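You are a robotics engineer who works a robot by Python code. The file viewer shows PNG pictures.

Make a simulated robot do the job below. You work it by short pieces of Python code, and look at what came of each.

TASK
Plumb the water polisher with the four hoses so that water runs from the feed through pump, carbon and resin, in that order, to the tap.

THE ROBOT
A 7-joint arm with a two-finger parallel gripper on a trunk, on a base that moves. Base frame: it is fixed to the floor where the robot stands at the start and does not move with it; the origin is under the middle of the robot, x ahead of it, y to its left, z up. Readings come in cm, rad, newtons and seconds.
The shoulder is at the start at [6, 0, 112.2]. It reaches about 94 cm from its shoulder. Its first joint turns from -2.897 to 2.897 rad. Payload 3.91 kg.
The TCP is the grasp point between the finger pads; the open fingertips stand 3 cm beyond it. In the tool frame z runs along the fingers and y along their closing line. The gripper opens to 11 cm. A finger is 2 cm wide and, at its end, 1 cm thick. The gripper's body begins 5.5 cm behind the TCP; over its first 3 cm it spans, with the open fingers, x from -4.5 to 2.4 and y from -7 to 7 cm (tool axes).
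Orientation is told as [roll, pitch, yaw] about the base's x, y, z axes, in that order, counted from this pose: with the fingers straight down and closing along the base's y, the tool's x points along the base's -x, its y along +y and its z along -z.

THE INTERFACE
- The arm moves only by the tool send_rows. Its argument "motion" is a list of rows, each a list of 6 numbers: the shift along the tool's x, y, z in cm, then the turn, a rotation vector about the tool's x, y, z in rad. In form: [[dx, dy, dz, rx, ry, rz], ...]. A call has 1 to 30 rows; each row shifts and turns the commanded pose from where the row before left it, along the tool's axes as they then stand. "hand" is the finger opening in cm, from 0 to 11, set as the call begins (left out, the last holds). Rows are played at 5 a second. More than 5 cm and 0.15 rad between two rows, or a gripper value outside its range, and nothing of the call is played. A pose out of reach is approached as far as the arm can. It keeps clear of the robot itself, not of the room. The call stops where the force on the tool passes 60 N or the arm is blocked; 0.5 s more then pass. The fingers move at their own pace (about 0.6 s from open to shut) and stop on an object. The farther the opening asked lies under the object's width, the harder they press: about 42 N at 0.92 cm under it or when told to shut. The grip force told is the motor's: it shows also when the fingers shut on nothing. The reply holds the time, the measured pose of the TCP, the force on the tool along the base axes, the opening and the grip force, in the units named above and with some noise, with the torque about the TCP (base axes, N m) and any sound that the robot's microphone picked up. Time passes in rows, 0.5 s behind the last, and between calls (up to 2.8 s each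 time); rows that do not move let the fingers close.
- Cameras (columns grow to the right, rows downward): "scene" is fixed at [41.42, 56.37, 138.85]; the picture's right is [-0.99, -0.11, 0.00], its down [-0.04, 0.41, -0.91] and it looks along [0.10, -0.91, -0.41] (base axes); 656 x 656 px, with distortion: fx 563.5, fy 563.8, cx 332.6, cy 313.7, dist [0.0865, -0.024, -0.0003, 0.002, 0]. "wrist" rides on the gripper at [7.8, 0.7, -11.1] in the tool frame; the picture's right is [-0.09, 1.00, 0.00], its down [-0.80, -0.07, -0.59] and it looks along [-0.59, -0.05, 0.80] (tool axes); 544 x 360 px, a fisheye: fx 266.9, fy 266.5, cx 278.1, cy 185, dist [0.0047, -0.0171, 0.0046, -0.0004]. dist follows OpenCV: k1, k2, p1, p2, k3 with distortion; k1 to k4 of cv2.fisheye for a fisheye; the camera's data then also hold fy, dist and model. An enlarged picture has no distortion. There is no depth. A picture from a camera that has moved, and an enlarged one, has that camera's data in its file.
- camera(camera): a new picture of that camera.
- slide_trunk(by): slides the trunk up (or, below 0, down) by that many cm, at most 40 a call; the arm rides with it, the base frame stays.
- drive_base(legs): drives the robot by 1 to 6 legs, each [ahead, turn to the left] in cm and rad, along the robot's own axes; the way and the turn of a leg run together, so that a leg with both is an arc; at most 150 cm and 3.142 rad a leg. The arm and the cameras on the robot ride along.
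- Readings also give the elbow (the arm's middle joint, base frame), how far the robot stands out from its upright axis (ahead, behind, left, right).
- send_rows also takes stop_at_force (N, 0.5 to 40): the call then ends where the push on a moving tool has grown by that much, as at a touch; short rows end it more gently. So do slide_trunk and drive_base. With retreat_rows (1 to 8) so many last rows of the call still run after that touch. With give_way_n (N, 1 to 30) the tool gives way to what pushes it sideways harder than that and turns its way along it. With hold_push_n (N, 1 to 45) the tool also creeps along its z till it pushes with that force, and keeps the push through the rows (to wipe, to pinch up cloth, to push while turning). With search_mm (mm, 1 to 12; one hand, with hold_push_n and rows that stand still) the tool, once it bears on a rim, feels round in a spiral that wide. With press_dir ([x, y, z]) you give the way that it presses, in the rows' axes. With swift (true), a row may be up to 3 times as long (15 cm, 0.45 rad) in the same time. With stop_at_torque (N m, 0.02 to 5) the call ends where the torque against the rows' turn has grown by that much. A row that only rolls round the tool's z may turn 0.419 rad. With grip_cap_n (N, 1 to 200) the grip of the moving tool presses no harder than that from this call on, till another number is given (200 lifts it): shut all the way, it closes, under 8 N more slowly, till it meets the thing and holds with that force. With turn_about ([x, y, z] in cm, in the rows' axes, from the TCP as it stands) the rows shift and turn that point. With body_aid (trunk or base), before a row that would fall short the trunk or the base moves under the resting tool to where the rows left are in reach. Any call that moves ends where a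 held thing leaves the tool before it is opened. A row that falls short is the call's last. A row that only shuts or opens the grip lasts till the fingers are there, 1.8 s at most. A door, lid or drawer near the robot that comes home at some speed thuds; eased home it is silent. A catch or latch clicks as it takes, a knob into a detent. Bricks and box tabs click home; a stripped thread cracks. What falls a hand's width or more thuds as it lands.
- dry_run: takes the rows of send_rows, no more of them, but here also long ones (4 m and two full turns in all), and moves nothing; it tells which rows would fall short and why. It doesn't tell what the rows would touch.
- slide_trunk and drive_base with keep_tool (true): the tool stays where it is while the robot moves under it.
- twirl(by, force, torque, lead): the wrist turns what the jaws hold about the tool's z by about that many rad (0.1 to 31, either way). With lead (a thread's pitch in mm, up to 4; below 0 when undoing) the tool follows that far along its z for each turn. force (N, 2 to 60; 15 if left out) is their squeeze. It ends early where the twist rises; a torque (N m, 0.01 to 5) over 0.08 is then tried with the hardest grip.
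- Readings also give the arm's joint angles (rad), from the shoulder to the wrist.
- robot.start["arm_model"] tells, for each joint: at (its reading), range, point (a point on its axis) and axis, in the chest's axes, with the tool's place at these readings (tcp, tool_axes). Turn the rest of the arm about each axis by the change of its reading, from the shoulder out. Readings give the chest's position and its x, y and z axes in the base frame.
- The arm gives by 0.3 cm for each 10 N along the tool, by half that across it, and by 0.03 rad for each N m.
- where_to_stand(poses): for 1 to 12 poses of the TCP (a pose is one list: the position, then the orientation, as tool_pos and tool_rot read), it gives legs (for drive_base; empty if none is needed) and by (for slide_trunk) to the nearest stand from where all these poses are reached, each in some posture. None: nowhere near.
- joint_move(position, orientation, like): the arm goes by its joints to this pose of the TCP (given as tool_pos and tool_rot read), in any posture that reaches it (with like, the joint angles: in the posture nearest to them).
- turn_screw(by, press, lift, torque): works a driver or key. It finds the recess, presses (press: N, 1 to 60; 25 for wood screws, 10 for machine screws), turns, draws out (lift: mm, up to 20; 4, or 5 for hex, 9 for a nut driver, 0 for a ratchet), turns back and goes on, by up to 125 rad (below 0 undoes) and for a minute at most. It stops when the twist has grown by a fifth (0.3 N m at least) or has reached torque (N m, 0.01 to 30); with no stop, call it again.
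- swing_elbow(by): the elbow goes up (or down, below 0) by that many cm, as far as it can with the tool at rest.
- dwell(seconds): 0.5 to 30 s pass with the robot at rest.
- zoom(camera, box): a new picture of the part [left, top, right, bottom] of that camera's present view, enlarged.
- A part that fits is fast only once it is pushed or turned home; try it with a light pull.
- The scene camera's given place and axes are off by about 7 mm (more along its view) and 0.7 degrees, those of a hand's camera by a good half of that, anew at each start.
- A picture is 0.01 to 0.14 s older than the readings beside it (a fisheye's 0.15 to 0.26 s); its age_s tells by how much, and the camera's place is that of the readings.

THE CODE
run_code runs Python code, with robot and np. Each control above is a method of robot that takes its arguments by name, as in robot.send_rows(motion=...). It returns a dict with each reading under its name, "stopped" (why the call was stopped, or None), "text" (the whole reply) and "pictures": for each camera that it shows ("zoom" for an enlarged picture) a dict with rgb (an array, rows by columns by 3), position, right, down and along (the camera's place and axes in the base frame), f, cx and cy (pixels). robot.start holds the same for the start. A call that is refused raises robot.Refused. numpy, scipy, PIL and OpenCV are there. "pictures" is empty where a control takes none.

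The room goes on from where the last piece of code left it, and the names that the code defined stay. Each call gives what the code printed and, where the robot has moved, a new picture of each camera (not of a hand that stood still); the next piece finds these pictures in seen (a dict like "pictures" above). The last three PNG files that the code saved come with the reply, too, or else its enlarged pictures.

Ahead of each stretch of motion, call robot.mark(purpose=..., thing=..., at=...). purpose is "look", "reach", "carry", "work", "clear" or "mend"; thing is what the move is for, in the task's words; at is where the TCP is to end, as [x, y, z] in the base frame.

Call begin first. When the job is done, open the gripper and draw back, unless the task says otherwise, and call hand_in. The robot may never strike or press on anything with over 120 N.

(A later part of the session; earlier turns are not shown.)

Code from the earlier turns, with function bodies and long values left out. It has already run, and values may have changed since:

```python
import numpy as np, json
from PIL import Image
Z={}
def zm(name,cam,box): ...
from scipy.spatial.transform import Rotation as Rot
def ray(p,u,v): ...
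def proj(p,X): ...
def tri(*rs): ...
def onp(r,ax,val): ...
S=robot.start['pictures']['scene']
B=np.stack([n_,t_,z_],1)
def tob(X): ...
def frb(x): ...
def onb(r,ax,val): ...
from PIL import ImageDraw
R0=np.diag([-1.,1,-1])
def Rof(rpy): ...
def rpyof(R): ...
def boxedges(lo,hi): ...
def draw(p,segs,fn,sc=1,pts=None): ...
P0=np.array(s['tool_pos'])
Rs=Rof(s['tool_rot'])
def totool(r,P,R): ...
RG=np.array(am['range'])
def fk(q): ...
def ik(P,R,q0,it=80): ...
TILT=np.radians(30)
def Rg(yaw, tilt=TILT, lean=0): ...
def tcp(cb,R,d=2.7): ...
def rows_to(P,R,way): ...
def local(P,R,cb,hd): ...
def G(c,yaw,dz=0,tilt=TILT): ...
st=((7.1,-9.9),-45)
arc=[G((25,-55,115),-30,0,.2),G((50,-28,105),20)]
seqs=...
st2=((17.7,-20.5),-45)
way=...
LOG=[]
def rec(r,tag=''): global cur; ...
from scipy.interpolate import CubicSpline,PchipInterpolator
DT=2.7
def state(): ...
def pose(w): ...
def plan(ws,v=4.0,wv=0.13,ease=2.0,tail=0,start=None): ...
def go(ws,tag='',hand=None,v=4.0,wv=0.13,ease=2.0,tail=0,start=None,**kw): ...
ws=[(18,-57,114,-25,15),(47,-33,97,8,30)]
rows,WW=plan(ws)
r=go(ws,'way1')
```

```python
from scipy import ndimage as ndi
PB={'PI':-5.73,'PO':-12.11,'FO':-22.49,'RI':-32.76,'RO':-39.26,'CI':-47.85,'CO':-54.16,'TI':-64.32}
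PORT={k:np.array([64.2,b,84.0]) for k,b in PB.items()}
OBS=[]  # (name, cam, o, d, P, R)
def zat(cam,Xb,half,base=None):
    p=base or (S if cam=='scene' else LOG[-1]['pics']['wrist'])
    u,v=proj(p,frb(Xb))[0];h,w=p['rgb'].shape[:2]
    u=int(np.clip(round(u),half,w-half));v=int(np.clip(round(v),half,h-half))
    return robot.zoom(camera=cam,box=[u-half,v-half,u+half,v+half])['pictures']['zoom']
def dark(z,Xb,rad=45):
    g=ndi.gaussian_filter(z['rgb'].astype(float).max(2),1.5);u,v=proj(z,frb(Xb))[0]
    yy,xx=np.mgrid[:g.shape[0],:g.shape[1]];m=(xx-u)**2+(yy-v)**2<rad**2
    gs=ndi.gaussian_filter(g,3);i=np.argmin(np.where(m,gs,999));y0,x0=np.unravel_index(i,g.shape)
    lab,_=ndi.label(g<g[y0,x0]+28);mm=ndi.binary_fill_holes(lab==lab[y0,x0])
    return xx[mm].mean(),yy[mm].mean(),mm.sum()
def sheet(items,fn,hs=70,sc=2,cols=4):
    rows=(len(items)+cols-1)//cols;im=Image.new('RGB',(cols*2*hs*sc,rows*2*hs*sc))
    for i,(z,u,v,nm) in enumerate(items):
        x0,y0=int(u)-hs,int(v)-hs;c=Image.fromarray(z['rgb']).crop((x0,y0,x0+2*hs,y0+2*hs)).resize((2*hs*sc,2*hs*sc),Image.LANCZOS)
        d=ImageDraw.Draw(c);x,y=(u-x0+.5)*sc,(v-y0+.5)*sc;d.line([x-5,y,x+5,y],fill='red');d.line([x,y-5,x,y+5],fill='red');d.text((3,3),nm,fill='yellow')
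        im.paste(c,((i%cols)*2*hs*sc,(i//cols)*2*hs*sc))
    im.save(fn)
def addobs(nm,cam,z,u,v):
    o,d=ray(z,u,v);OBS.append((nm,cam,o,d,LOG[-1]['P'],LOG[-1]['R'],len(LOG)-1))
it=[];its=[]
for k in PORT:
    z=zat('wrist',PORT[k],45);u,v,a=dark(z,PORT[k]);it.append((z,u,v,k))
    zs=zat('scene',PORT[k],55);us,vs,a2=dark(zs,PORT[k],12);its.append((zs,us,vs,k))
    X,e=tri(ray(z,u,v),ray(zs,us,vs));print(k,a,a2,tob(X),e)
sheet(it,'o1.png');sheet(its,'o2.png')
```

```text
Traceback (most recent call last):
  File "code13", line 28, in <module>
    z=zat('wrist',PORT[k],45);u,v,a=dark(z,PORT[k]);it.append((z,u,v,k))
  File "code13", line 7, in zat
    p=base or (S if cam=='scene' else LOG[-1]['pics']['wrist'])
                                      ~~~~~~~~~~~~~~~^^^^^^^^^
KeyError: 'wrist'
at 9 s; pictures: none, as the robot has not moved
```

```python
def wr():
    if 'wrist' not in LOG[-1]['pics']:
        LOG[-1]['pics']=dict(LOG[-1]['pics']);LOG[-1]['pics']['wrist']=robot.camera(camera='wrist')['pictures']['wrist']
    return LOG[-1]['pics']['wrist']
def zat(cam,Xb,half):
    p=(S if cam=='scene' else wr())
    u,v=proj(p,frb(Xb))[0];h,w=p['rgb'].shape[:2]
    u=int(np.clip(round(u),half,w-half));v=int(np.clip(round(v),half,h-half))
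    return robot.zoom(camera=cam,box=[u-half,v-half,u+half,v+half])['pictures']['zoom']
it=[];its=[]
for k in PORT:
    z=zat('wrist',PORT[k],45);u,v,a=dark(z,PORT[k]);it.append((z,u,v,k))
    zs=zat('scene',PORT[k],55);us,vs,a2=dark(zs,PORT[k],12);its.append((zs,us,vs,k))
    X,e=tri(ray(z,u,v),ray(zs,us,vs));print(k,a,a2,tob(X),e,z['position'],z['along'])
sheet(it,'o1.png');sheet(its,'o2.png')
```

```text
PI 275 253 [63.64 -4.59 84.81] [0.03, 0.03] [ 28.62 -38.49 104.93] [ 0.91 -0.05 -0.4 ]
PO 424 246 [ 63.67 -10.98  84.78] [0.02, 0.02] [ 28.62 -38.49 104.93] [ 0.91 -0.05 -0.4 ]
FO 748 216 [ 63.74 -21.32  84.73] [0.03, 0.03] [ 28.62 -38.49 104.93] [ 0.91 -0.05 -0.4 ]
RI 877 142 [ 63.81 -31.68  84.67] [0.01, 0.01] [ 28.62 -38.49 104.93] [ 0.91 -0.05 -0.4 ]
RO 778 122 [ 63.87 -38.15  84.62] [0.0, 0.0] [ 28.62 -38.49 104.93] [ 0.91 -0.05 -0.4 ]
CI 517 72 [ 63.95 -46.9   84.55] [0.02, 0.02] [ 28.62 -38.49 104.93] [ 0.91 -0.05 -0.4 ]
CO 375 80 [ 64.   -53.43  84.48] [0.03, 0.03] [ 28.62 -38.49 104.93] [ 0.91 -0.05 -0.4 ]
TI 155 58 [ 64.1  -63.99  84.39] [0.06, 0.06] [ 28.62 -38.49 104.93] [ 0.91 -0.05 -0.4 ]
at 9 s; pictures: o1.png, o2.png
```

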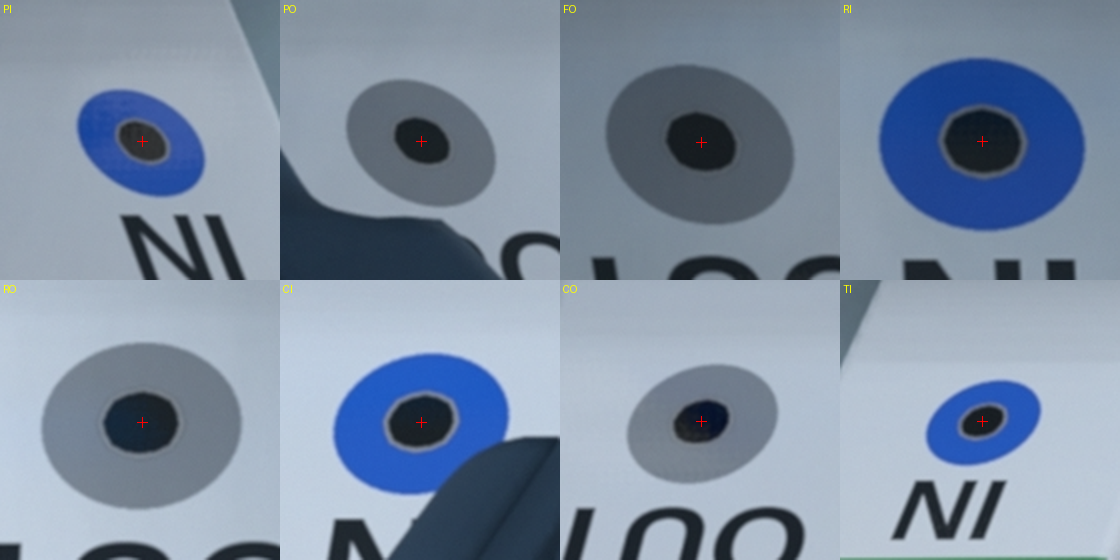

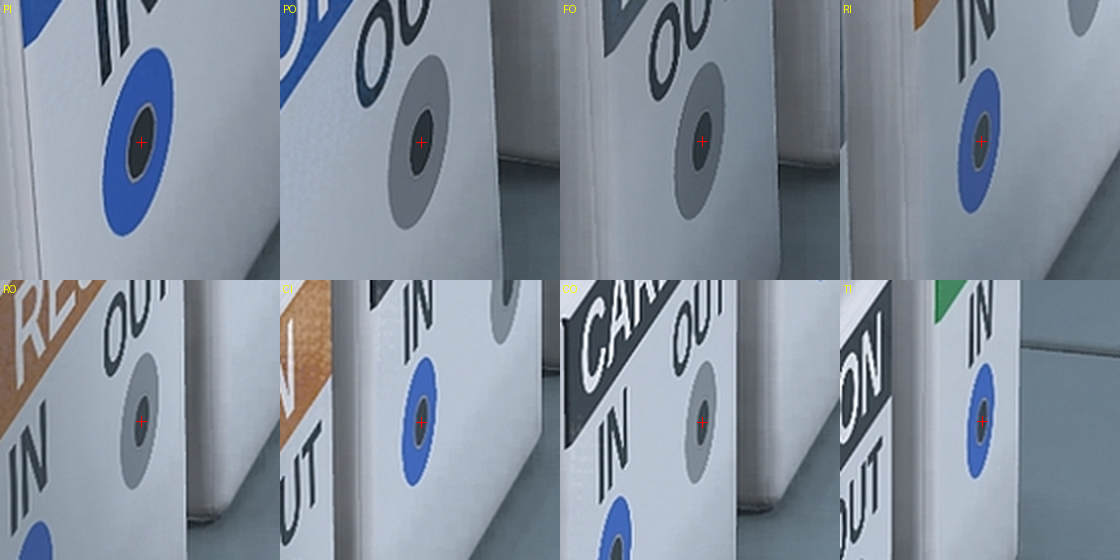

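```python
for (z,u,v,k),(zs,us,vs,_) in zip(it,its):
    addobs(k,'wrist',z,u,v);addobs(k,'scene',zs,us,vs)
w0,P,R=state()
Z['fs1']=zat('scene',tob(P),55)
Z['fl']=robot.zoom(camera='wrist',box=[135,115,225,205])['pictures']['zoom']
Z['fr']=robot.zoom(camera='wrist',box=[340,100,430,190])['pictures']['zoom']
def fsegs(P,R,w):
    sg=[]
    for lo,hi in [((-1,w/2,0),(1,w/2+1,3)),((-1,-w/2-1,0),(1,-w/2,3))]: sg+=[(P+R@a,P+R@b) for a,b in boxedges(lo,hi)]
    return sg
draw(Z['fs1'],fsegs(P,R,10.98),'o1.png',1.5);draw(Z['fl'],fsegs(P,R,10.98),'o2.png',1.5);draw(Z['fr'],fsegs(P,R,10.98),'o3.png',1.5)
```

```text
at 9 s; pictures: o1.png, o2.png, o3.png
```

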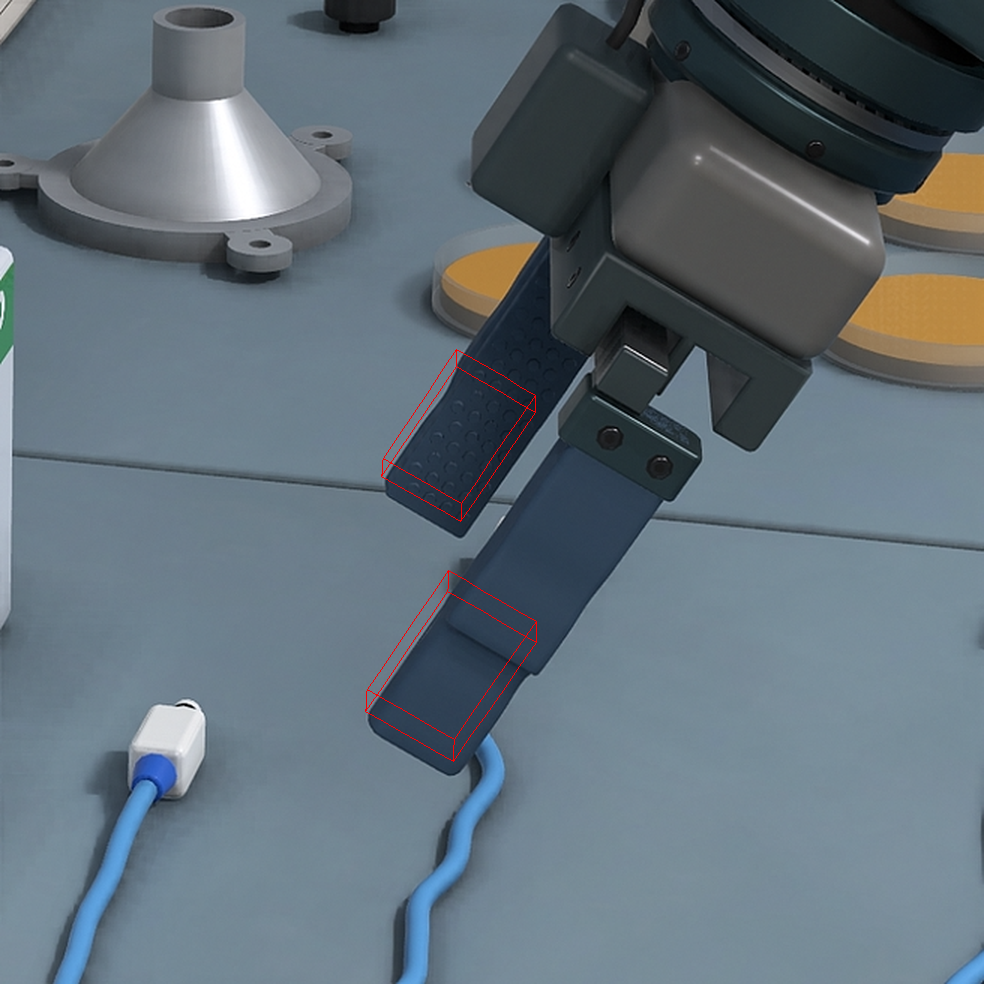

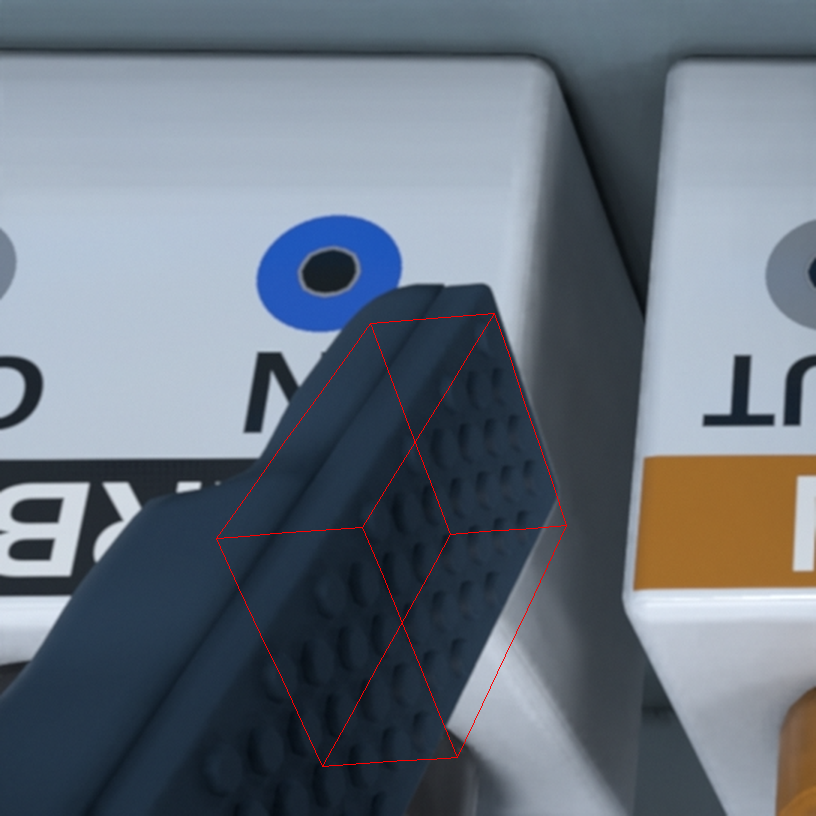

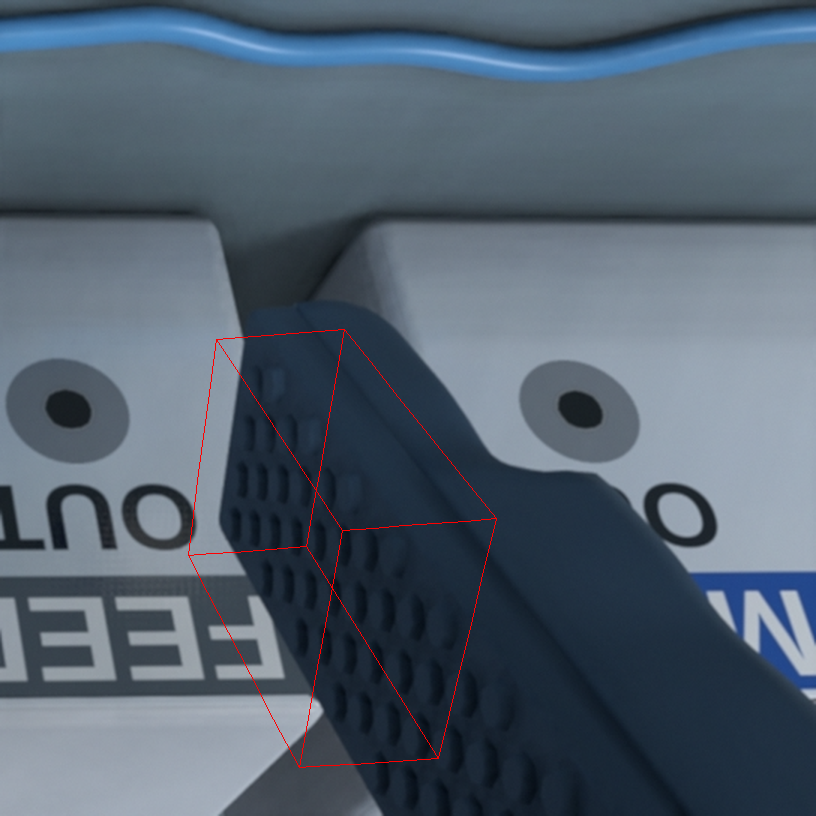

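```python
from scipy.optimize import least_squares
TOBS=[] # (cam,o,d,P,R,tool point)
def addt(cam,z,u,v,P,R,pt,sc=1.5):
    o,d=ray(z,(u+.5)/sc-.5,(v+.5)/sc-.5);TOBS.append((cam,o,d,P,R,np.array(pt,float)))
h=5.49
addt('wrist',Z['fl'],489,283,P,R,(1,-h,3));addt('wrist',Z['fl'],558,500,P,R,(-1,-h,3))
addt('wrist',Z['fr'],248,309,P,R,(1,h,3));addt('wrist',Z['fr'],219,524,P,R,(-1,h,3))
for u,v,pt in [(384,492,(-1,-h,3)),(463,539,(1,-h,3)),(366,724,(-1,h+1,3)),(455,779,(1,h+1,3))]: addt('scene',Z['fs1'],u,v,P,R,pt)
for u,v,pt in [(422,873,(-1,-h,3)),(486,877,(1,-h,3)),(518,947,(-1,h+1,3)),(593,950,(1,h+1,3))]: addt('scene',Z['g'],u,v,P0,Rs,pt)
CAL=np.zeros(12)
def cray(cam,o,d,P,R,c=None):
    c=CAL if c is None else c
    if cam=='scene': return o+c[:3],Rot.from_rotvec(c[3:6]).apply(d)
    return o+R@c[6:9],R@Rot.from_rotvec(c[9:12]).apply(R.T@d)
def corr(p,cam,P=None,R=None):
    if P is None:P,R=LOG[-1]['P'],LOG[-1]['R']
    q=dict(p)
    for k in ('right','down','along'): q['position'],q[k]=cray(cam,np.array(p['position']),np.array(p[k]),P,R)
    return q
EXTRA=[]
def ba(verbose=True):
    global CAL,PTS
    names=sorted({o[0] for o in OBS});nl=len(LOG)
    X0=np.array([tri(*[(o[2],o[3]) for o in OBS if o[0]==k])[0] for k in names])
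    def res(x):
        c=x[:12];X=dict(zip(names,x[12:12+3*len(names)].reshape(-1,3)));dp=x[12+3*len(names):].reshape(-1,6);r=[]
        for nm,cam,o,d,P,R,li in OBS:
            o,d=cray(cam,o,d,P,R,c)
            if cam=='wrist':
                Q=Rot.from_rotvec(dp[li,3:]);o=P+Q.apply(o-P)+dp[li,:3];d=Q.apply(d)
            v=X[nm]-o;L=np.linalg.norm(v);r+=list(np.cross(v,d)/(0.02+L*(0.0007 if cam=='wrist' else 0.0003)))
        for cam,o,d,P,R,pt in TOBS:
            o,d=cray(cam,o,d,P,R,c);r+=list(np.cross(P+R@pt-o,d)/(0.06 if cam=='wrist' else 0.12))
        r+=list(c/np.array([.6,.9,.6,.01,.01,.01,.35,.35,.35,.006,.006,.006]))
        r+=list((dp/np.array([.04,.04,.04,.001,.001,.001])).ravel())
        zz=np.array([X[k][2] for k in PB]);r+=list((zz-zz.mean())/0.02)
        for f in EXTRA: r+=list(f(X,c))
        return np.array(r)
    sol=least_squares(res,np.r_[CAL,X0.ravel(),np.zeros(6*nl)],x_scale='jac')
    CAL=sol.x[:12];PTS={k:tob(x) for k,x in zip(names,sol.x[12:12+3*len(names)].reshape(-1,3))}
    if verbose:
        print('cost',sol.cost,'n',len(sol.fun),'scene',CAL[:3],np.degrees(CAL[3:6]),'wrist',CAL[6:9],np.degrees(CAL[9:]))
        for k in names: print(k,PTS[k])
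    return sol
sol=ba()
Zc=corr(Z['u'],'scene');Zp=corr(Z['p1'],'scene')
fa=PTS['PI'][0]
print([onb(ray(Zc,u,v),0,fa) for u,v in [(283,639),(343,539)]],[onb(ray(Zp,u,v),0,fa) for u,v in [(88,420),(265,168)]])
for k,c in [('B+',(50.4,-14.3,80.5)),('C+',(58,1.5,80.5)),('C-',(57.5,-58.5,80.5))]:
    Z['w1'+k]=zat('wrist',c,30)
```

```text
cost 4.662611074890193 n 116 scene [0.17 0.51 0.66] [ 0.03  0.17 -0.01] wrist [-0.36 -0.16  0.2 ] [-0.06 -0.03 -0.11]
CI [ 63.98 -46.75  84.87]
CO [ 63.98 -53.15  84.87]
FO [ 63.92 -21.44  84.87]
PI [63.89 -4.7  84.87]
PO [ 63.89 -11.11  84.87]
RI [ 63.94 -31.74  84.87]
RO [ 63.95 -38.13  84.87]
TI [ 64.01 -63.44  84.87]
[array([63.89, -1.29, 80.27]), array([ 63.89, -13.89,  80.1 ])] [array([63.89, -1.42, 91.39]), array([ 63.89, -13.85,  91.38])]
at 9 s; pictures: 051_zoom.png, 052_zoom.png, 053_zoom.png
```

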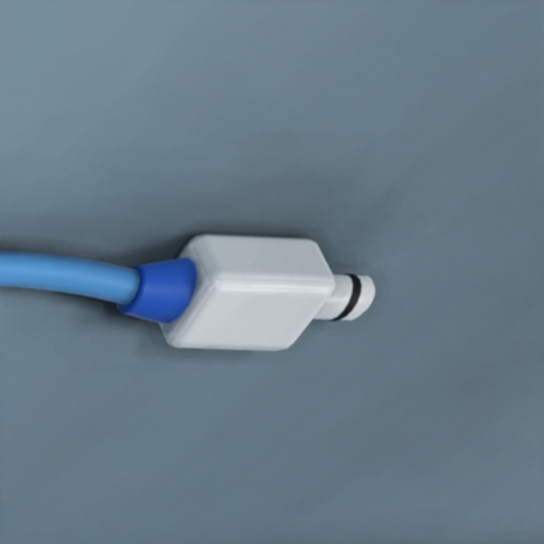

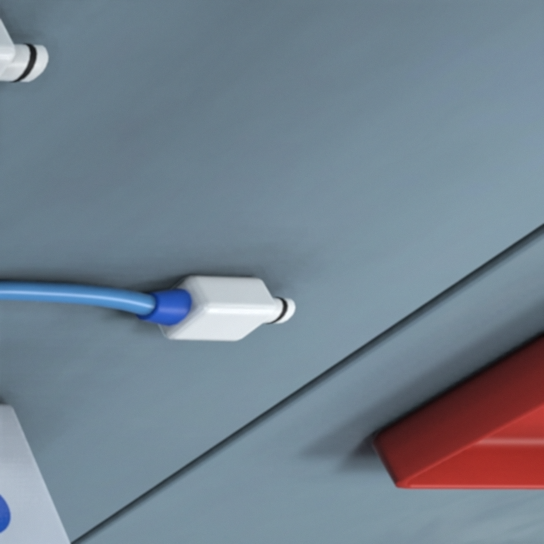

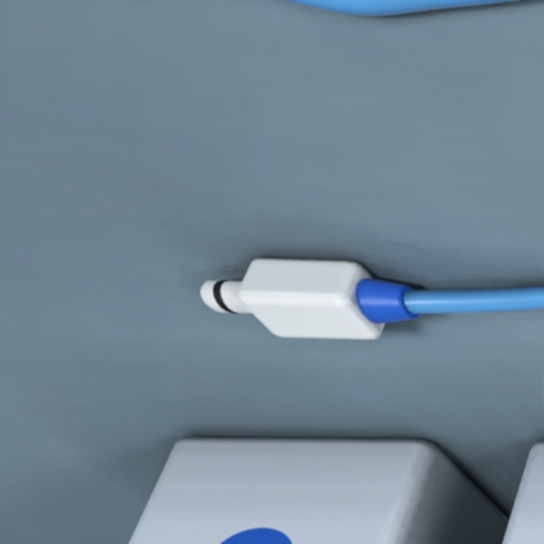

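```python
def circ(c,ax1,ax2,r,n=12):
    p=[c+r*(np.cos(t)*ax1+np.sin(t)*ax2) for t in np.linspace(0,2*np.pi,n+1)];return list(zip(p[:-1],p[1:]))
PLG=dict(L=3.0,W=1.6,H=1.6,N=1.5,r=0.4,C=1.0)
def plugsegs(cb,yaw,pitch=0,roll=0,M=None):
    g=PLG
    if M is None: M=B@Rot.from_euler('ZYX',[yaw,-pitch,roll],degrees=True).as_matrix()
    c=frb(cb);ex,ey,ez=np.eye(3)
    sg=boxedges((-g['L']/2,-g['W']/2,-g['H']/2),(g['L']/2,g['W']/2,g['H']/2))
    sg+=circ(ex*(g['L']/2+g['N']),ey,ez,g['r'])+circ(ex*(g['L']/2),ey,ez,g['r'])+circ(-ex*(g['L']/2+g['C']),ey,ez,0.38)
    return [(c+M@a,c+M@b) for a,b in sg]
def cw(n): return corr(Z[n],'wrist',LOG[1]['P'],LOG[1]['R'])
def cs(n): return corr(Z[n],'scene')
for nm,(zs,ps),(zw,pw) in [('B+ tip',('b',(66,363)),('w1B+',(364,297))),('B+ col',('b',(106,256)),('w1B+',(128,289))),('C+ tip',('a',(126,586)),('w1C+',(288,310))),('C+ col',('a',(196,451)),('w1C+',(148,305))),('C- col',('p2',(559,422)),('w1C-',(412,301)))]:
    X,e=tri(ray(cs(zs),*ps),ray(cw(zw),*pw));print(nm,tob(X),e)
```

```text
B+ tip [ 50.32 -11.89  80.73] [0.02, 0.02]
B+ col [ 50.34 -17.    80.71] [0.03, 0.03]
C+ tip [58.44  3.64 80.74] [0.0, 0.0]
C+ col [58.43 -1.37 80.64] [0.0, 0.0]
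C- col [ 57.41 -55.53  81.08] [0.11, 0.11]
at 9 s; pictures: none, as the robot has not moved
```

```python
PLG.update(L=2.8,W=1.6,H=1.6,N=1.4,C=0.9)
sg=plugsegs((50.33,-14.65,80.72),90)
draw(cw('w1B+'),sg,'o1.png',1.5)
zz=cs('b');draw(zz,sg,'t.png',4);Image.open('t.png').crop((50,900,750,1600)).save('o2.png')
draw(cw('w1C-'),plugsegs((57.75,-57.8,80.72),-91),'o3.png',1.5)
```

```text
at 9 s; pictures: o1.png, o2.png, o3.png
```

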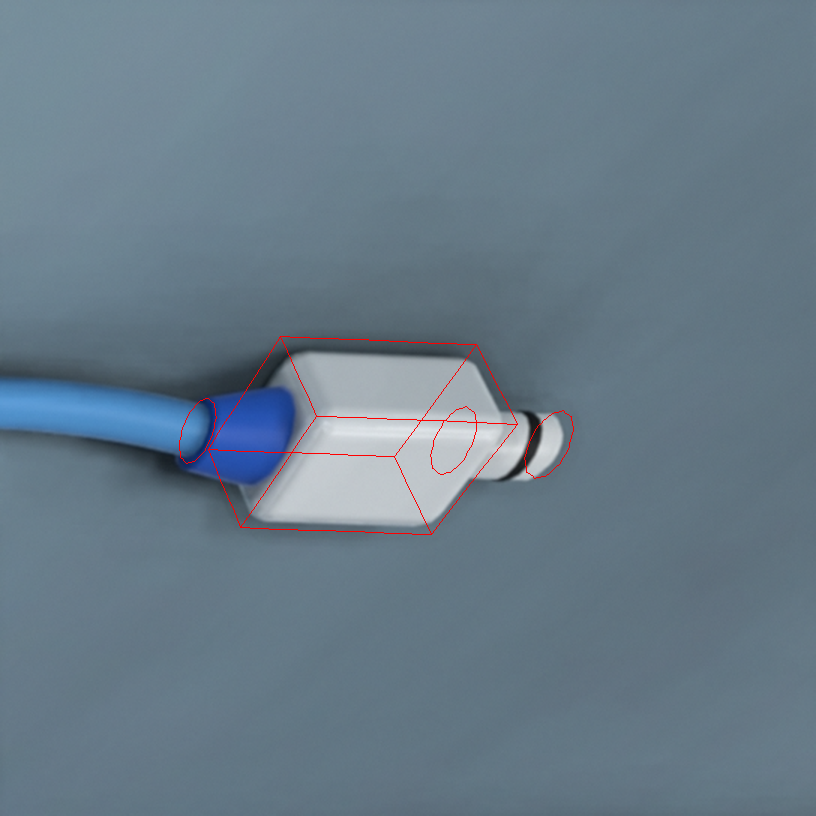

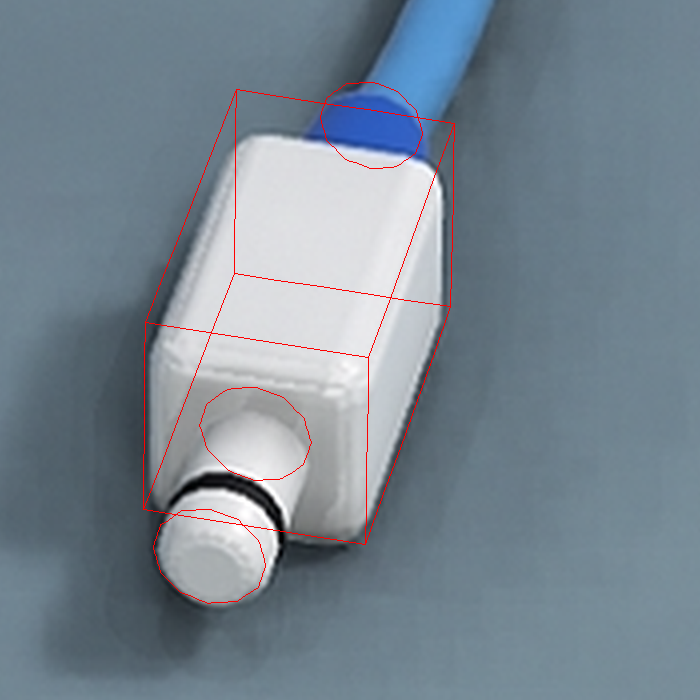

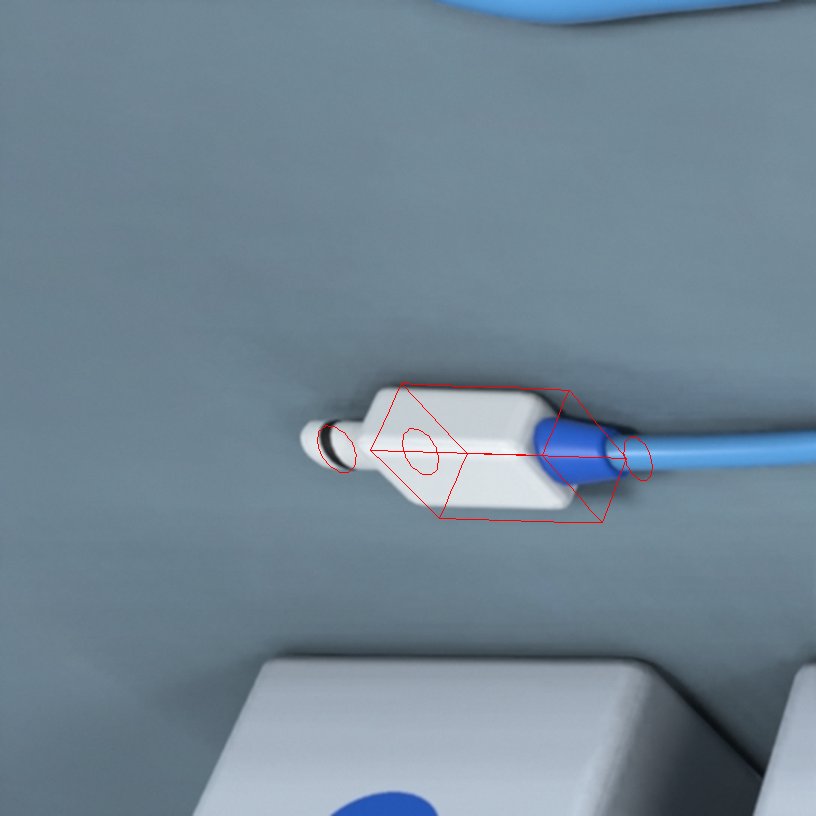

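```python
PLG.update(L=2.6,W=1.5,H=1.5,N=1.45,C=1.0,r=0.42)
H=79.88;T=25
ws=[(52.5,-13,94.5,52,T),(56.9,0.0,86.5,87,T)]
r=go(ws,'preC+',hand=5.4,tail=1)
Z['pC']=zat('wrist',(58.4,0.9,80.65),45)
Z['pCs']=zat('scene',(57,-2,88),70)
zc=corr(Z['pC'],'wrist');draw(zc,plugsegs((58.44,0.88,80.66),90),'o1.png',1.5)
draw(corr(Z['pCs'],'scene'),plugsegs((58.44,0.88,80.66),90)+fsegs(LOG[-1]['P'],LOG[-1]['R'],LOG[-1]['w']),'o2.png',1.5)
```

```text
preC+ t 11.4 tip [54.65 -6.5  91.44] yaw 68.8 tilt 25.1 F [-0.67 -1.    0.  ] w 5.4 g 0.1 stop None ['out of reach, approached as far as the arm can: row 10 (row 10: joint 1, 2 at its end (1 is at the shoulder); short by 1.5 cm and 0.052 rad)']
at 11 s; pictures: scene, wrist, o1.png, o2.png
```

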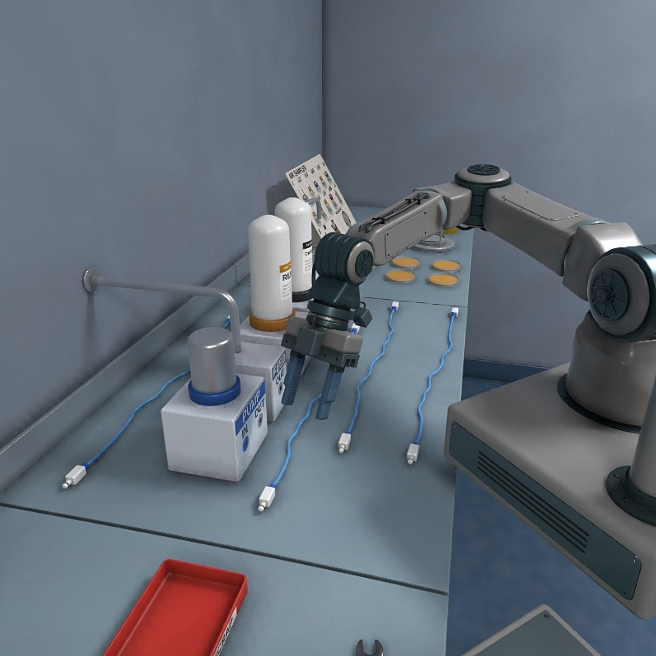

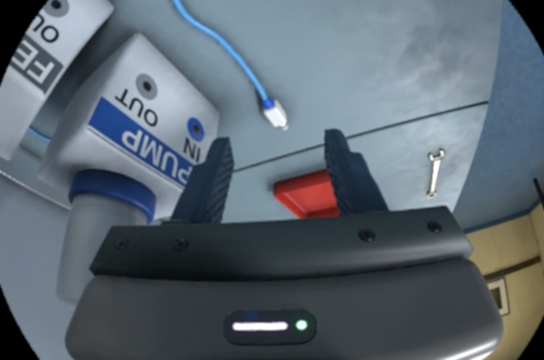

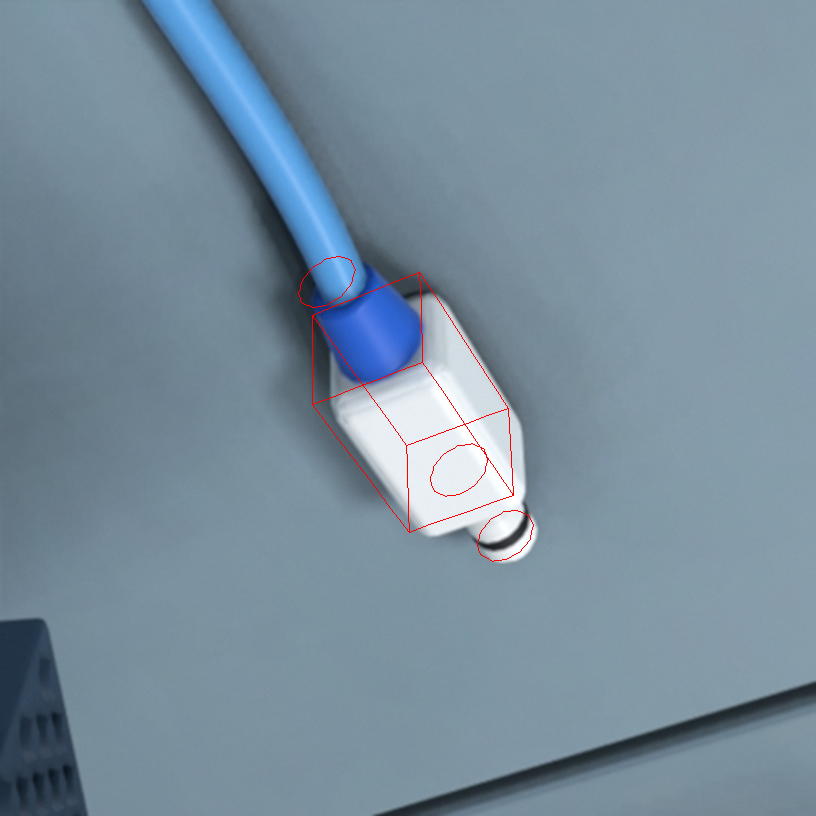

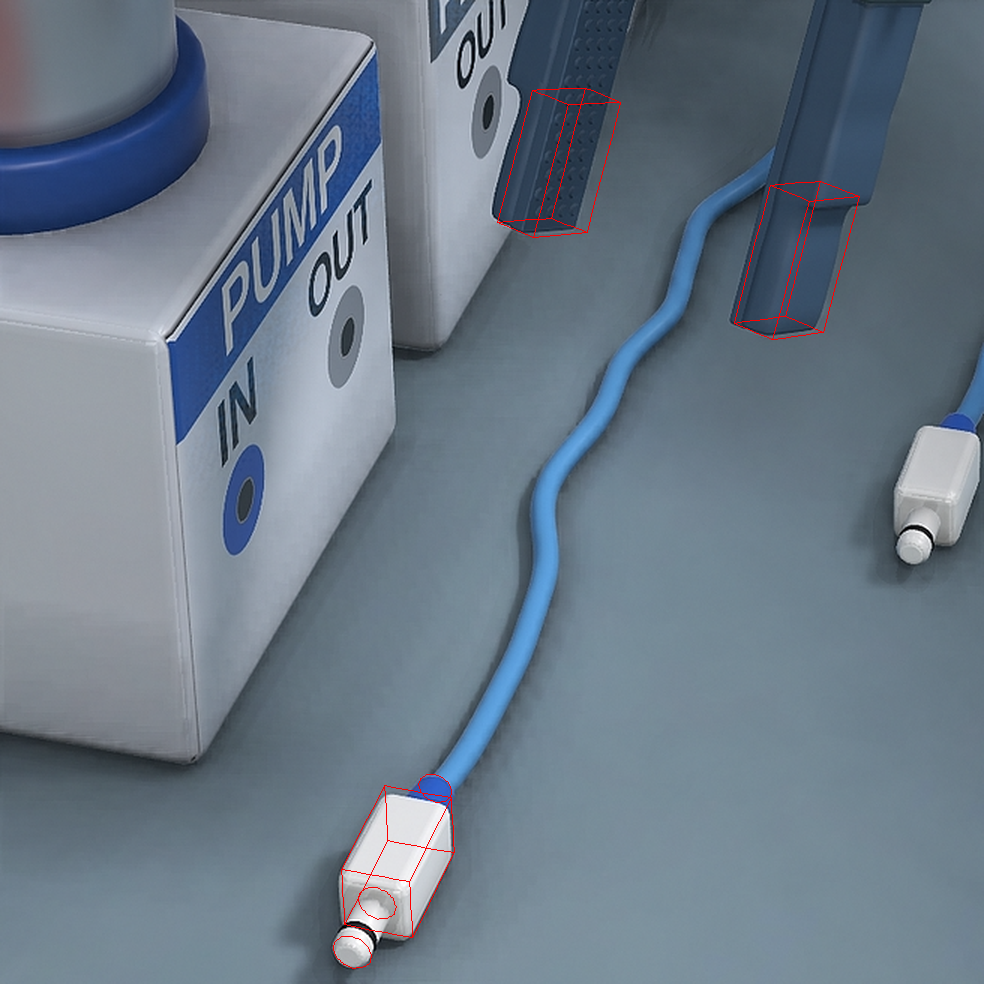

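```python
print(cur['text'])
def chest():
    return np.array(cur['chest position']),np.array(cur['chest axes']).T
def fkw(q):
    c,A=chest();p,R,pts,_=fk(q);return c+A@p,A@R,(A@pts.T).T+c
def ikw(P,R,q0):
    c,A=chest();return ik(A.T@(P-c),A.T@R,q0)
q0=np.array(cur['joint angles']);print(fkw(q0)[0])
Pt,Rt=pose([56.9,0,88,87,T,0])
rng=np.random.default_rng(0);sols=[]
for i in range(150):
    q,e=ikw(Pt,Rt,rng.uniform(RG[:,0],RG[:,1]))
    if e<1e-3 and q[1]>0:
        path=[fkw(q0+(q-q0)*s_) for s_ in np.linspace(0,1,21)]
        tp=np.array([tob(p[0]) for p in path]);dev=np.linalg.norm(tp-np.linspace(tp[0],tp[-1],21),axis=1).max()
        sols.append((dev,q,tob(path[-1][2][3]),tp.min(0),tp.max(0)))
for x in sorted(sols,key=lambda x:x[0])[:25]: print(round(x[0],1),*x[1:])
```

```text
time: 11.4
tool_pos: [52.68, -14.9, 93.89]
tool_rot: [-0.006, -0.438, 1.066]
wrist_force: [-0.8, -0.9, 0.0]
moment: [-0.03, 0.01, 0.0]
gripper_width: 5.4
grasp_force: 0.1
joint angles: [-2.861, -1.452, -1.632, 2.197, -1.478, 1.014, -0.087]
elbow: [25.77, -49.35, 116.71]
out of reach, approached as far as the arm can: row 10 (row 10: joint 1, 2 at its end (1 is at the shoulder); short by 1.5 cm and 0.052 rad)
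joints allow a turn about the tool's z of: [2.967, -2.793]
trunk travel left (down, up): [-56.7, 4.3]
robot x, y, heading: [5.12, -10.6, -0.925]
stands out: [50.2, 25.5, 38.7, 25.8]
chest position: [5.34, -10.48, 112.26]
chest axes: [[0.6022, -0.7983, 0.0002], [0.7983, 0.6022, -0.0002], [0.0, 0.0002, 1.0]]
[ 52.72 -14.74  94.05]
27.8 [-1.61  0.99 -0.96  2.01  1.49  1.18 -2.54] [ 35.74   8.14 131.19] [ 45.13 -16.08  90.45] [ 56.84   1.6  117.44]
28.1 [-1.53  0.91 -0.83  2.01  1.42  1.07 -2.52] [ 36.18   5.23 133.63] [ 46.2  -15.94  90.44] [ 56.84   1.27 118.28]
28.6 [-1.78  1.35 -1.32  2.01  1.73  1.6  -2.52] [ 34.27  15.4  119.76] [ 41.31 -17.41  90.45] [ 56.84   2.64 116.46]
29.4 [-1.36  0.8  -0.6   2.01  1.3   0.89 -2.48] [ 36.85   0.13 136.57] [ 47.76 -16.03  90.44] [ 56.84   0.68 120.16]
29.8 [-1.82  1.54 -1.46  2.01  1.86  1.81 -2.47] [ 33.65  16.8  112.89] [ 39.58 -18.37  90.44] [ 56.84   3.1  116.82]
35.8 [-1.8   1.43 -1.38  2.01 -1.36 -1.69  0.64] [ 34.    16.19 116.94] [ 54.24 -13.67  90.44] [ 63.88   4.49 127.03]
35.8 [-1.81  1.48 -1.42  2.01 -1.33 -1.74  0.65] [ 33.84  16.53 115.21] [ 54.24 -13.63  90.44] [ 63.92   4.64 127.04]
35.9 [-1.82  1.55 -1.47  2.01 -1.28 -1.82  0.67] [ 33.63  16.83 112.61] [ 54.24 -13.61  90.44] [ 63.99   4.82 127.13]
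36.3 [-1.83  1.68 -1.56  2.01 -1.18 -1.95  0.72] [ 33.31  16.77 108.05] [ 54.24 -13.73  90.45] [ 64.14   5.07 127.47]
36.4 [-0.72  0.7   0.19  2.01  0.71  0.49 -2.08] [ 38.38 -15.02 138.82] [ 50.71 -18.37  90.44] [ 57.24  -1.14 127.65]
36.5 [-1.83  1.74 -1.61  2.01 -1.14 -2.01  0.75] [ 33.19  16.5  105.97] [ 54.24 -13.85  90.44] [ 64.28   5.15 127.72]
36.6 [-1.69  1.11 -1.1   2.01 -1.56 -1.33  0.6 ] [ 35.19  11.36 127.53] [ 54.24 -14.58  90.45] [ 63.6    3.23 127.89]
36.9 [-1.66  1.06 -1.05  2.01 -1.6  -1.27  0.6 ] [ 35.42  10.1  129.11] [ 54.24 -14.85  90.45] [ 63.63   2.96 128.22]
37.5 [-1.61  0.99 -0.96  2.01 -1.65 -1.18  0.6 ] [ 35.74   8.13 131.2 ] [ 54.24 -15.29  90.44] [ 63.67   2.57 128.82]
39.2 [-0.5   0.76  0.47  2.01  0.3   0.4  -1.73] [ 38.78 -20.41 137.6 ] [ 51.57 -19.77  90.45] [ 57.76  -1.14 130.26]
40.1 [-0.44  0.78  0.55  2.    0.15  0.39 -1.6 ] [ 38.89 -22.   137.02] [ 51.82 -20.22  90.44] [ 58.04  -1.14 131.05]
40.6 [-1.37  0.8  -0.62  2.01 -1.84 -0.9   0.66] [ 36.81   0.44 136.43] [ 54.24 -17.28  90.44] [ 63.93   1.21 131.9 ]
40.7 [-0.4   0.8   0.6   2.    0.04  0.39 -1.51] [ 38.95 -23.06 136.57] [ 51.99 -20.53  90.44] [ 58.22  -1.14 131.61]
41.5 [-1.3   0.77 -0.52  2.01 -1.89 -0.84  0.68] [ 37.04  -1.48 137.24] [ 54.24 -17.85  90.44] [ 64.02   0.91 132.84]
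41.6 [-0.34  0.83  0.68  2.   -0.14  0.39 -1.35] [ 39.05 -24.82 135.71] [ 52.26 -21.03  90.44] [ 58.62  -1.14 132.53]
42.0 [-0.31  0.85  0.73  2.   -0.23  0.4  -1.27] [ 39.09 -25.75 135.2 ] [ 52.4  -21.28  90.44] [ 58.85  -1.14 132.99]
42.1 [-0.3   0.85  0.74  2.01 -0.25  0.4  -1.25] [ 39.1  -25.93 135.1 ] [ 52.42 -21.33  90.45] [ 58.9   -1.14 133.08]
42.3 [-0.29  0.87  0.76  2.   -0.3   0.4  -1.21] [ 39.13 -26.41 134.81] [ 52.49 -21.46  90.44] [ 59.01  -1.14 133.31]
42.7 [-1.2   0.74 -0.4   2.01 -1.96 -0.77  0.72] [ 37.32  -3.89 138.02] [ 54.24 -18.59  90.45] [ 64.14   0.57 134.09]
43.1 [-0.23  0.91  0.83  2.   -0.46  0.43 -1.07] [ 39.2  -28.09 133.7 ] [ 52.72 -21.86  90.44] [ 59.37  -1.14 134.08]
at 11 s; pictures: none, as the robot has not moved
```

```python
def segdist(p,a,b):
    d=b-a;t=np.clip((p-a)@d/(d@d),0,1);return np.linalg.norm(p-a-np.outer(t,d),axis=1)
out=[]
for a_ in (42,47,52):
  for z_e in (98,104,110):
    for yaw,tl in ((70,25),(60,35),(85,25)):
        Pt,Rt=pose([a_,-4,z_e,yaw,tl,0]);best=None
        for j3 in (-1.2,-0.9,-0.6,-0.3):
            q,e=ikw(Pt,Rt,[-1.0+j3*0.7,0.6,j3,2.1,1.3,0.9,-2.3])
            if e>1e-3 or q[1]<0.15: continue
            path=[fkw(q0+(q-q0)*s_) for s_ in np.linspace(0,1,21)]
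            tp=np.array([tob(p[0]) for p in path]);dev=segdist(tp,tp[0],tp[-1]).max()
            Ln=np.linalg.norm(np.diff(tp,axis=0),axis=1).sum()+np.linalg.norm(tp[-1]-[57,0,83])
            out.append((Ln,dev,(a_,z_e,yaw,tl),q,tp.min(0),tp.max(0)))
for x in sorted([o for o in out if o[1]<17],key=lambda x:x[0])[:14]: print(round(x[0],1),round(x[1],1),*x[2:])
```

```text
57.3 5.5 (42, 104, 70, 25) [-2.38  0.27 -1.69  2.5   1.01  0.85 -2.07] [ 37.62 -10.83  94.05] [ 54.24  -4.84 107.6 ]
60.5 7.4 (42, 104, 85, 25) [-2.15  0.29 -1.49  2.43  0.94  0.97 -2.27] [ 38.19 -12.89  94.05] [ 54.24  -5.14 109.51]
61.2 8.6 (47, 104, 70, 25) [-1.89  0.23 -1.18  2.35  0.95  0.81 -1.99] [ 42.32 -13.05  94.05] [ 54.24  -4.86 112.63]
61.6 8.9 (47, 104, 70, 25) [-2.04  0.39 -1.4   2.35  1.09  0.96 -2.11] [ 40.54 -13.38  94.05] [ 54.24  -4.78 111.22]
62.4 9.2 (47, 110, 60, 35) [-2.53  0.22 -1.91  2.39  1.08  0.91 -1.94] [ 39.82 -11.03  94.05] [ 54.24  -5.28 112.21]
62.7 10.2 (42, 98, 70, 25) [-1.95  0.43 -1.27  2.55  1.31  0.86 -2.39] [ 36.57 -11.59  94.05] [ 54.24  -3.03 109.36]
62.8 8.9 (47, 104, 60, 35) [-1.99  0.3  -1.38  2.47  1.32  0.89 -2.22] [ 38.78 -11.92  94.05] [ 54.24  -3.89 110.9 ]
62.8 11.0 (42, 98, 70, 25) [-1.79  0.29 -1.06  2.55  1.24  0.71 -2.33] [ 38.31 -11.38  94.05] [ 54.24  -3.17 110.88]
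63.1 9.1 (47, 110, 70, 25) [-2.34  0.29 -1.7   2.27  0.88  1.02 -1.89] [ 41.79 -13.49  94.05] [ 54.24  -5.07 112.47]
63.2 9.0 (47, 104, 60, 35) [-1.78  0.16 -1.1   2.47  1.23  0.74 -2.15] [ 40.5  -11.9   94.05] [ 54.24  -4.05 112.9 ]
63.9 13.6 (47, 98, 70, 25) [-1.83  0.54 -1.19  2.41  1.32  0.95 -2.35] [ 39.5  -13.21  94.05] [ 54.24  -3.22 111.56]
64.0 14.0 (47, 98, 70, 25) [-1.7   0.42 -1.01  2.41  1.25  0.82 -2.3 ] [ 40.96 -13.02  94.05] [ 54.24  -3.4  112.83]
64.1 11.4 (42, 98, 85, 25) [-1.86  0.47 -1.21  2.48  1.2   0.97 -2.55] [ 37.16 -13.18  94.05] [ 54.24  -3.98 110.23]
64.2 12.1 (42, 98, 85, 25) [-1.72  0.35 -1.02  2.48  1.12  0.84 -2.48] [ 38.64 -13.01  94.05] [ 54.24  -4.16 111.46]
at 11 s; pictures: none, as the robot has not moved
```

```python
Pt,Rt=pose([47,-4,101,72,25,0]);q,e=ikw(Pt,Rt,[-1.78,0.38,-1.08,2.38,1.17,0.87,-2.2]);print(q,e)
robot.mark(purpose='mend',thing='arm posture on the way to the first hose',at=list(map(float,Pt)))
r=rec(robot.joint_move(position=list(map(float,Pt)),orientation=list(map(float,rpyof(Rt))),like=list(map(float,q))),'flip')
print(r['joint angles'],tob(r['elbow']))
rows,_=plan([(56.9,0.0,86.5,87,T),(57.2,0.8,80.8,87,T)]);print(robot.dry_run(motion=rows)['text'])
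```

```text
[-1.8   0.35 -1.12  2.38  1.11  0.85 -2.19] 5.266137753303959e-06
flip t 15.8 tip [ 47.09  -4.   101.02] yaw 72.3 tilt 25.2 F [ 0.03 -0.2  -0.1 ] w 5.4 g 0.0 stop None []
[-1.707, 0.304, -1.0, 2.368, 1.056, 0.805, -2.147] [ 21.39  -5.42 147.63]
every row is in reach
at 16 s; pictures: scene, wrist
```

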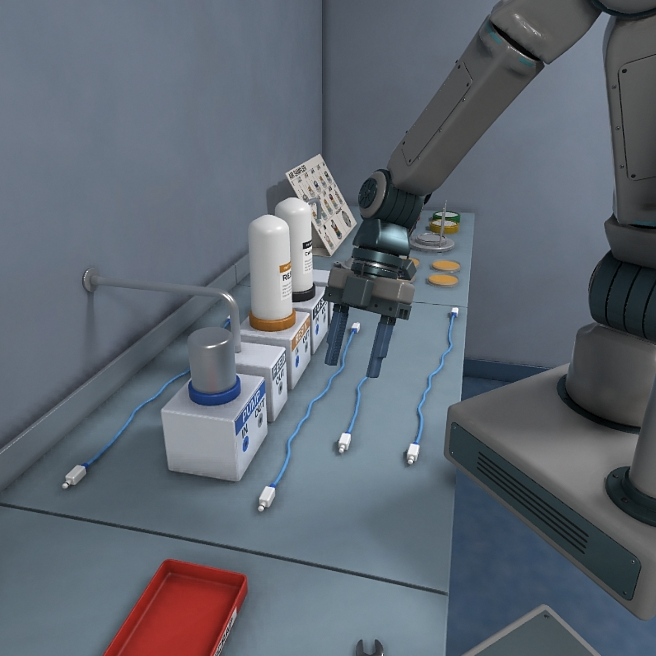

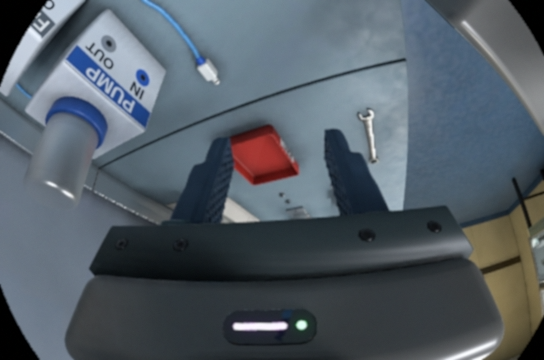

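```python
def portobs(keys,half=30,fn='o3.png',add=True):
    it=[]
    for k in keys:
        z=zat('wrist',PTS[k],half);zc=corr(z,'wrist');u,v,a=dark(zc,PTS[k],25);it.append((z,u,v,k))
        print(k,'area',a,'seen at',onb(ray(zc,u,v),0,PTS[k][0])-PTS[k])
        if add:addobs(k,'wrist',z,u,v)
    sheet(it,fn,hs=100,cols=len(keys))
def go(ws,tag='',hand=None,v=4.0,wv=0.13,ease=2.0,tail=0,start=None,**kw):
    rows,WW=plan(ws,v,wv,ease,tail,start)
    assert len(rows)<=30,len(rows)
    d=robot.dry_run(motion=rows)['text']
    assert 'every row is in reach' in d,d
    if hand is not None: kw['hand']=hand
    r=rec(robot.send_rows(motion=rows,**kw),tag);print('  q',r['joint angles']);return r
portobs(['PI','PO'],fn='o0.png')
robot.mark(purpose='reach',thing='first hose (pump to carbon)',at=list(map(float,pose([57.2,.85,80.8,87,T,0])[0])))
r=go([(55,-0.6,91,84,T),(57.1,0.6,84.5,87,T)],'preC+',tail=1)
Z['pC']=zat('wrist',(58.4,0.9,80.65),45)
Z['pCs']=zat('scene',(58,-1,87),70)
zc=corr(Z['pC'],'wrist');draw(zc,plugsegs((58.44,0.88,80.66),90),'o1.png',1.5)
draw(corr(Z['pCs'],'scene'),plugsegs((58.44,0.88,80.66),90)+fsegs(LOG[-1]['P'],LOG[-1]['R'],LOG[-1]['w']),'o2.png',1.5)
```

```text
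PI area 1146 seen at [0.   0.01 0.13]
PO area 1030 seen at [0.   0.04 0.15]
preC+ t 18.0 tip [57.24  0.67 84.5 ] yaw 86.6 tilt 24.9 F [-0.11  0.09 -0.7 ] w 5.4 g 0.1 stop None []
  q [-1.412, 0.913, -0.654, 1.981, 1.424, 0.932, -2.541]
at 18 s; pictures: scene, wrist, o0.png, o1.png, o2.png
```

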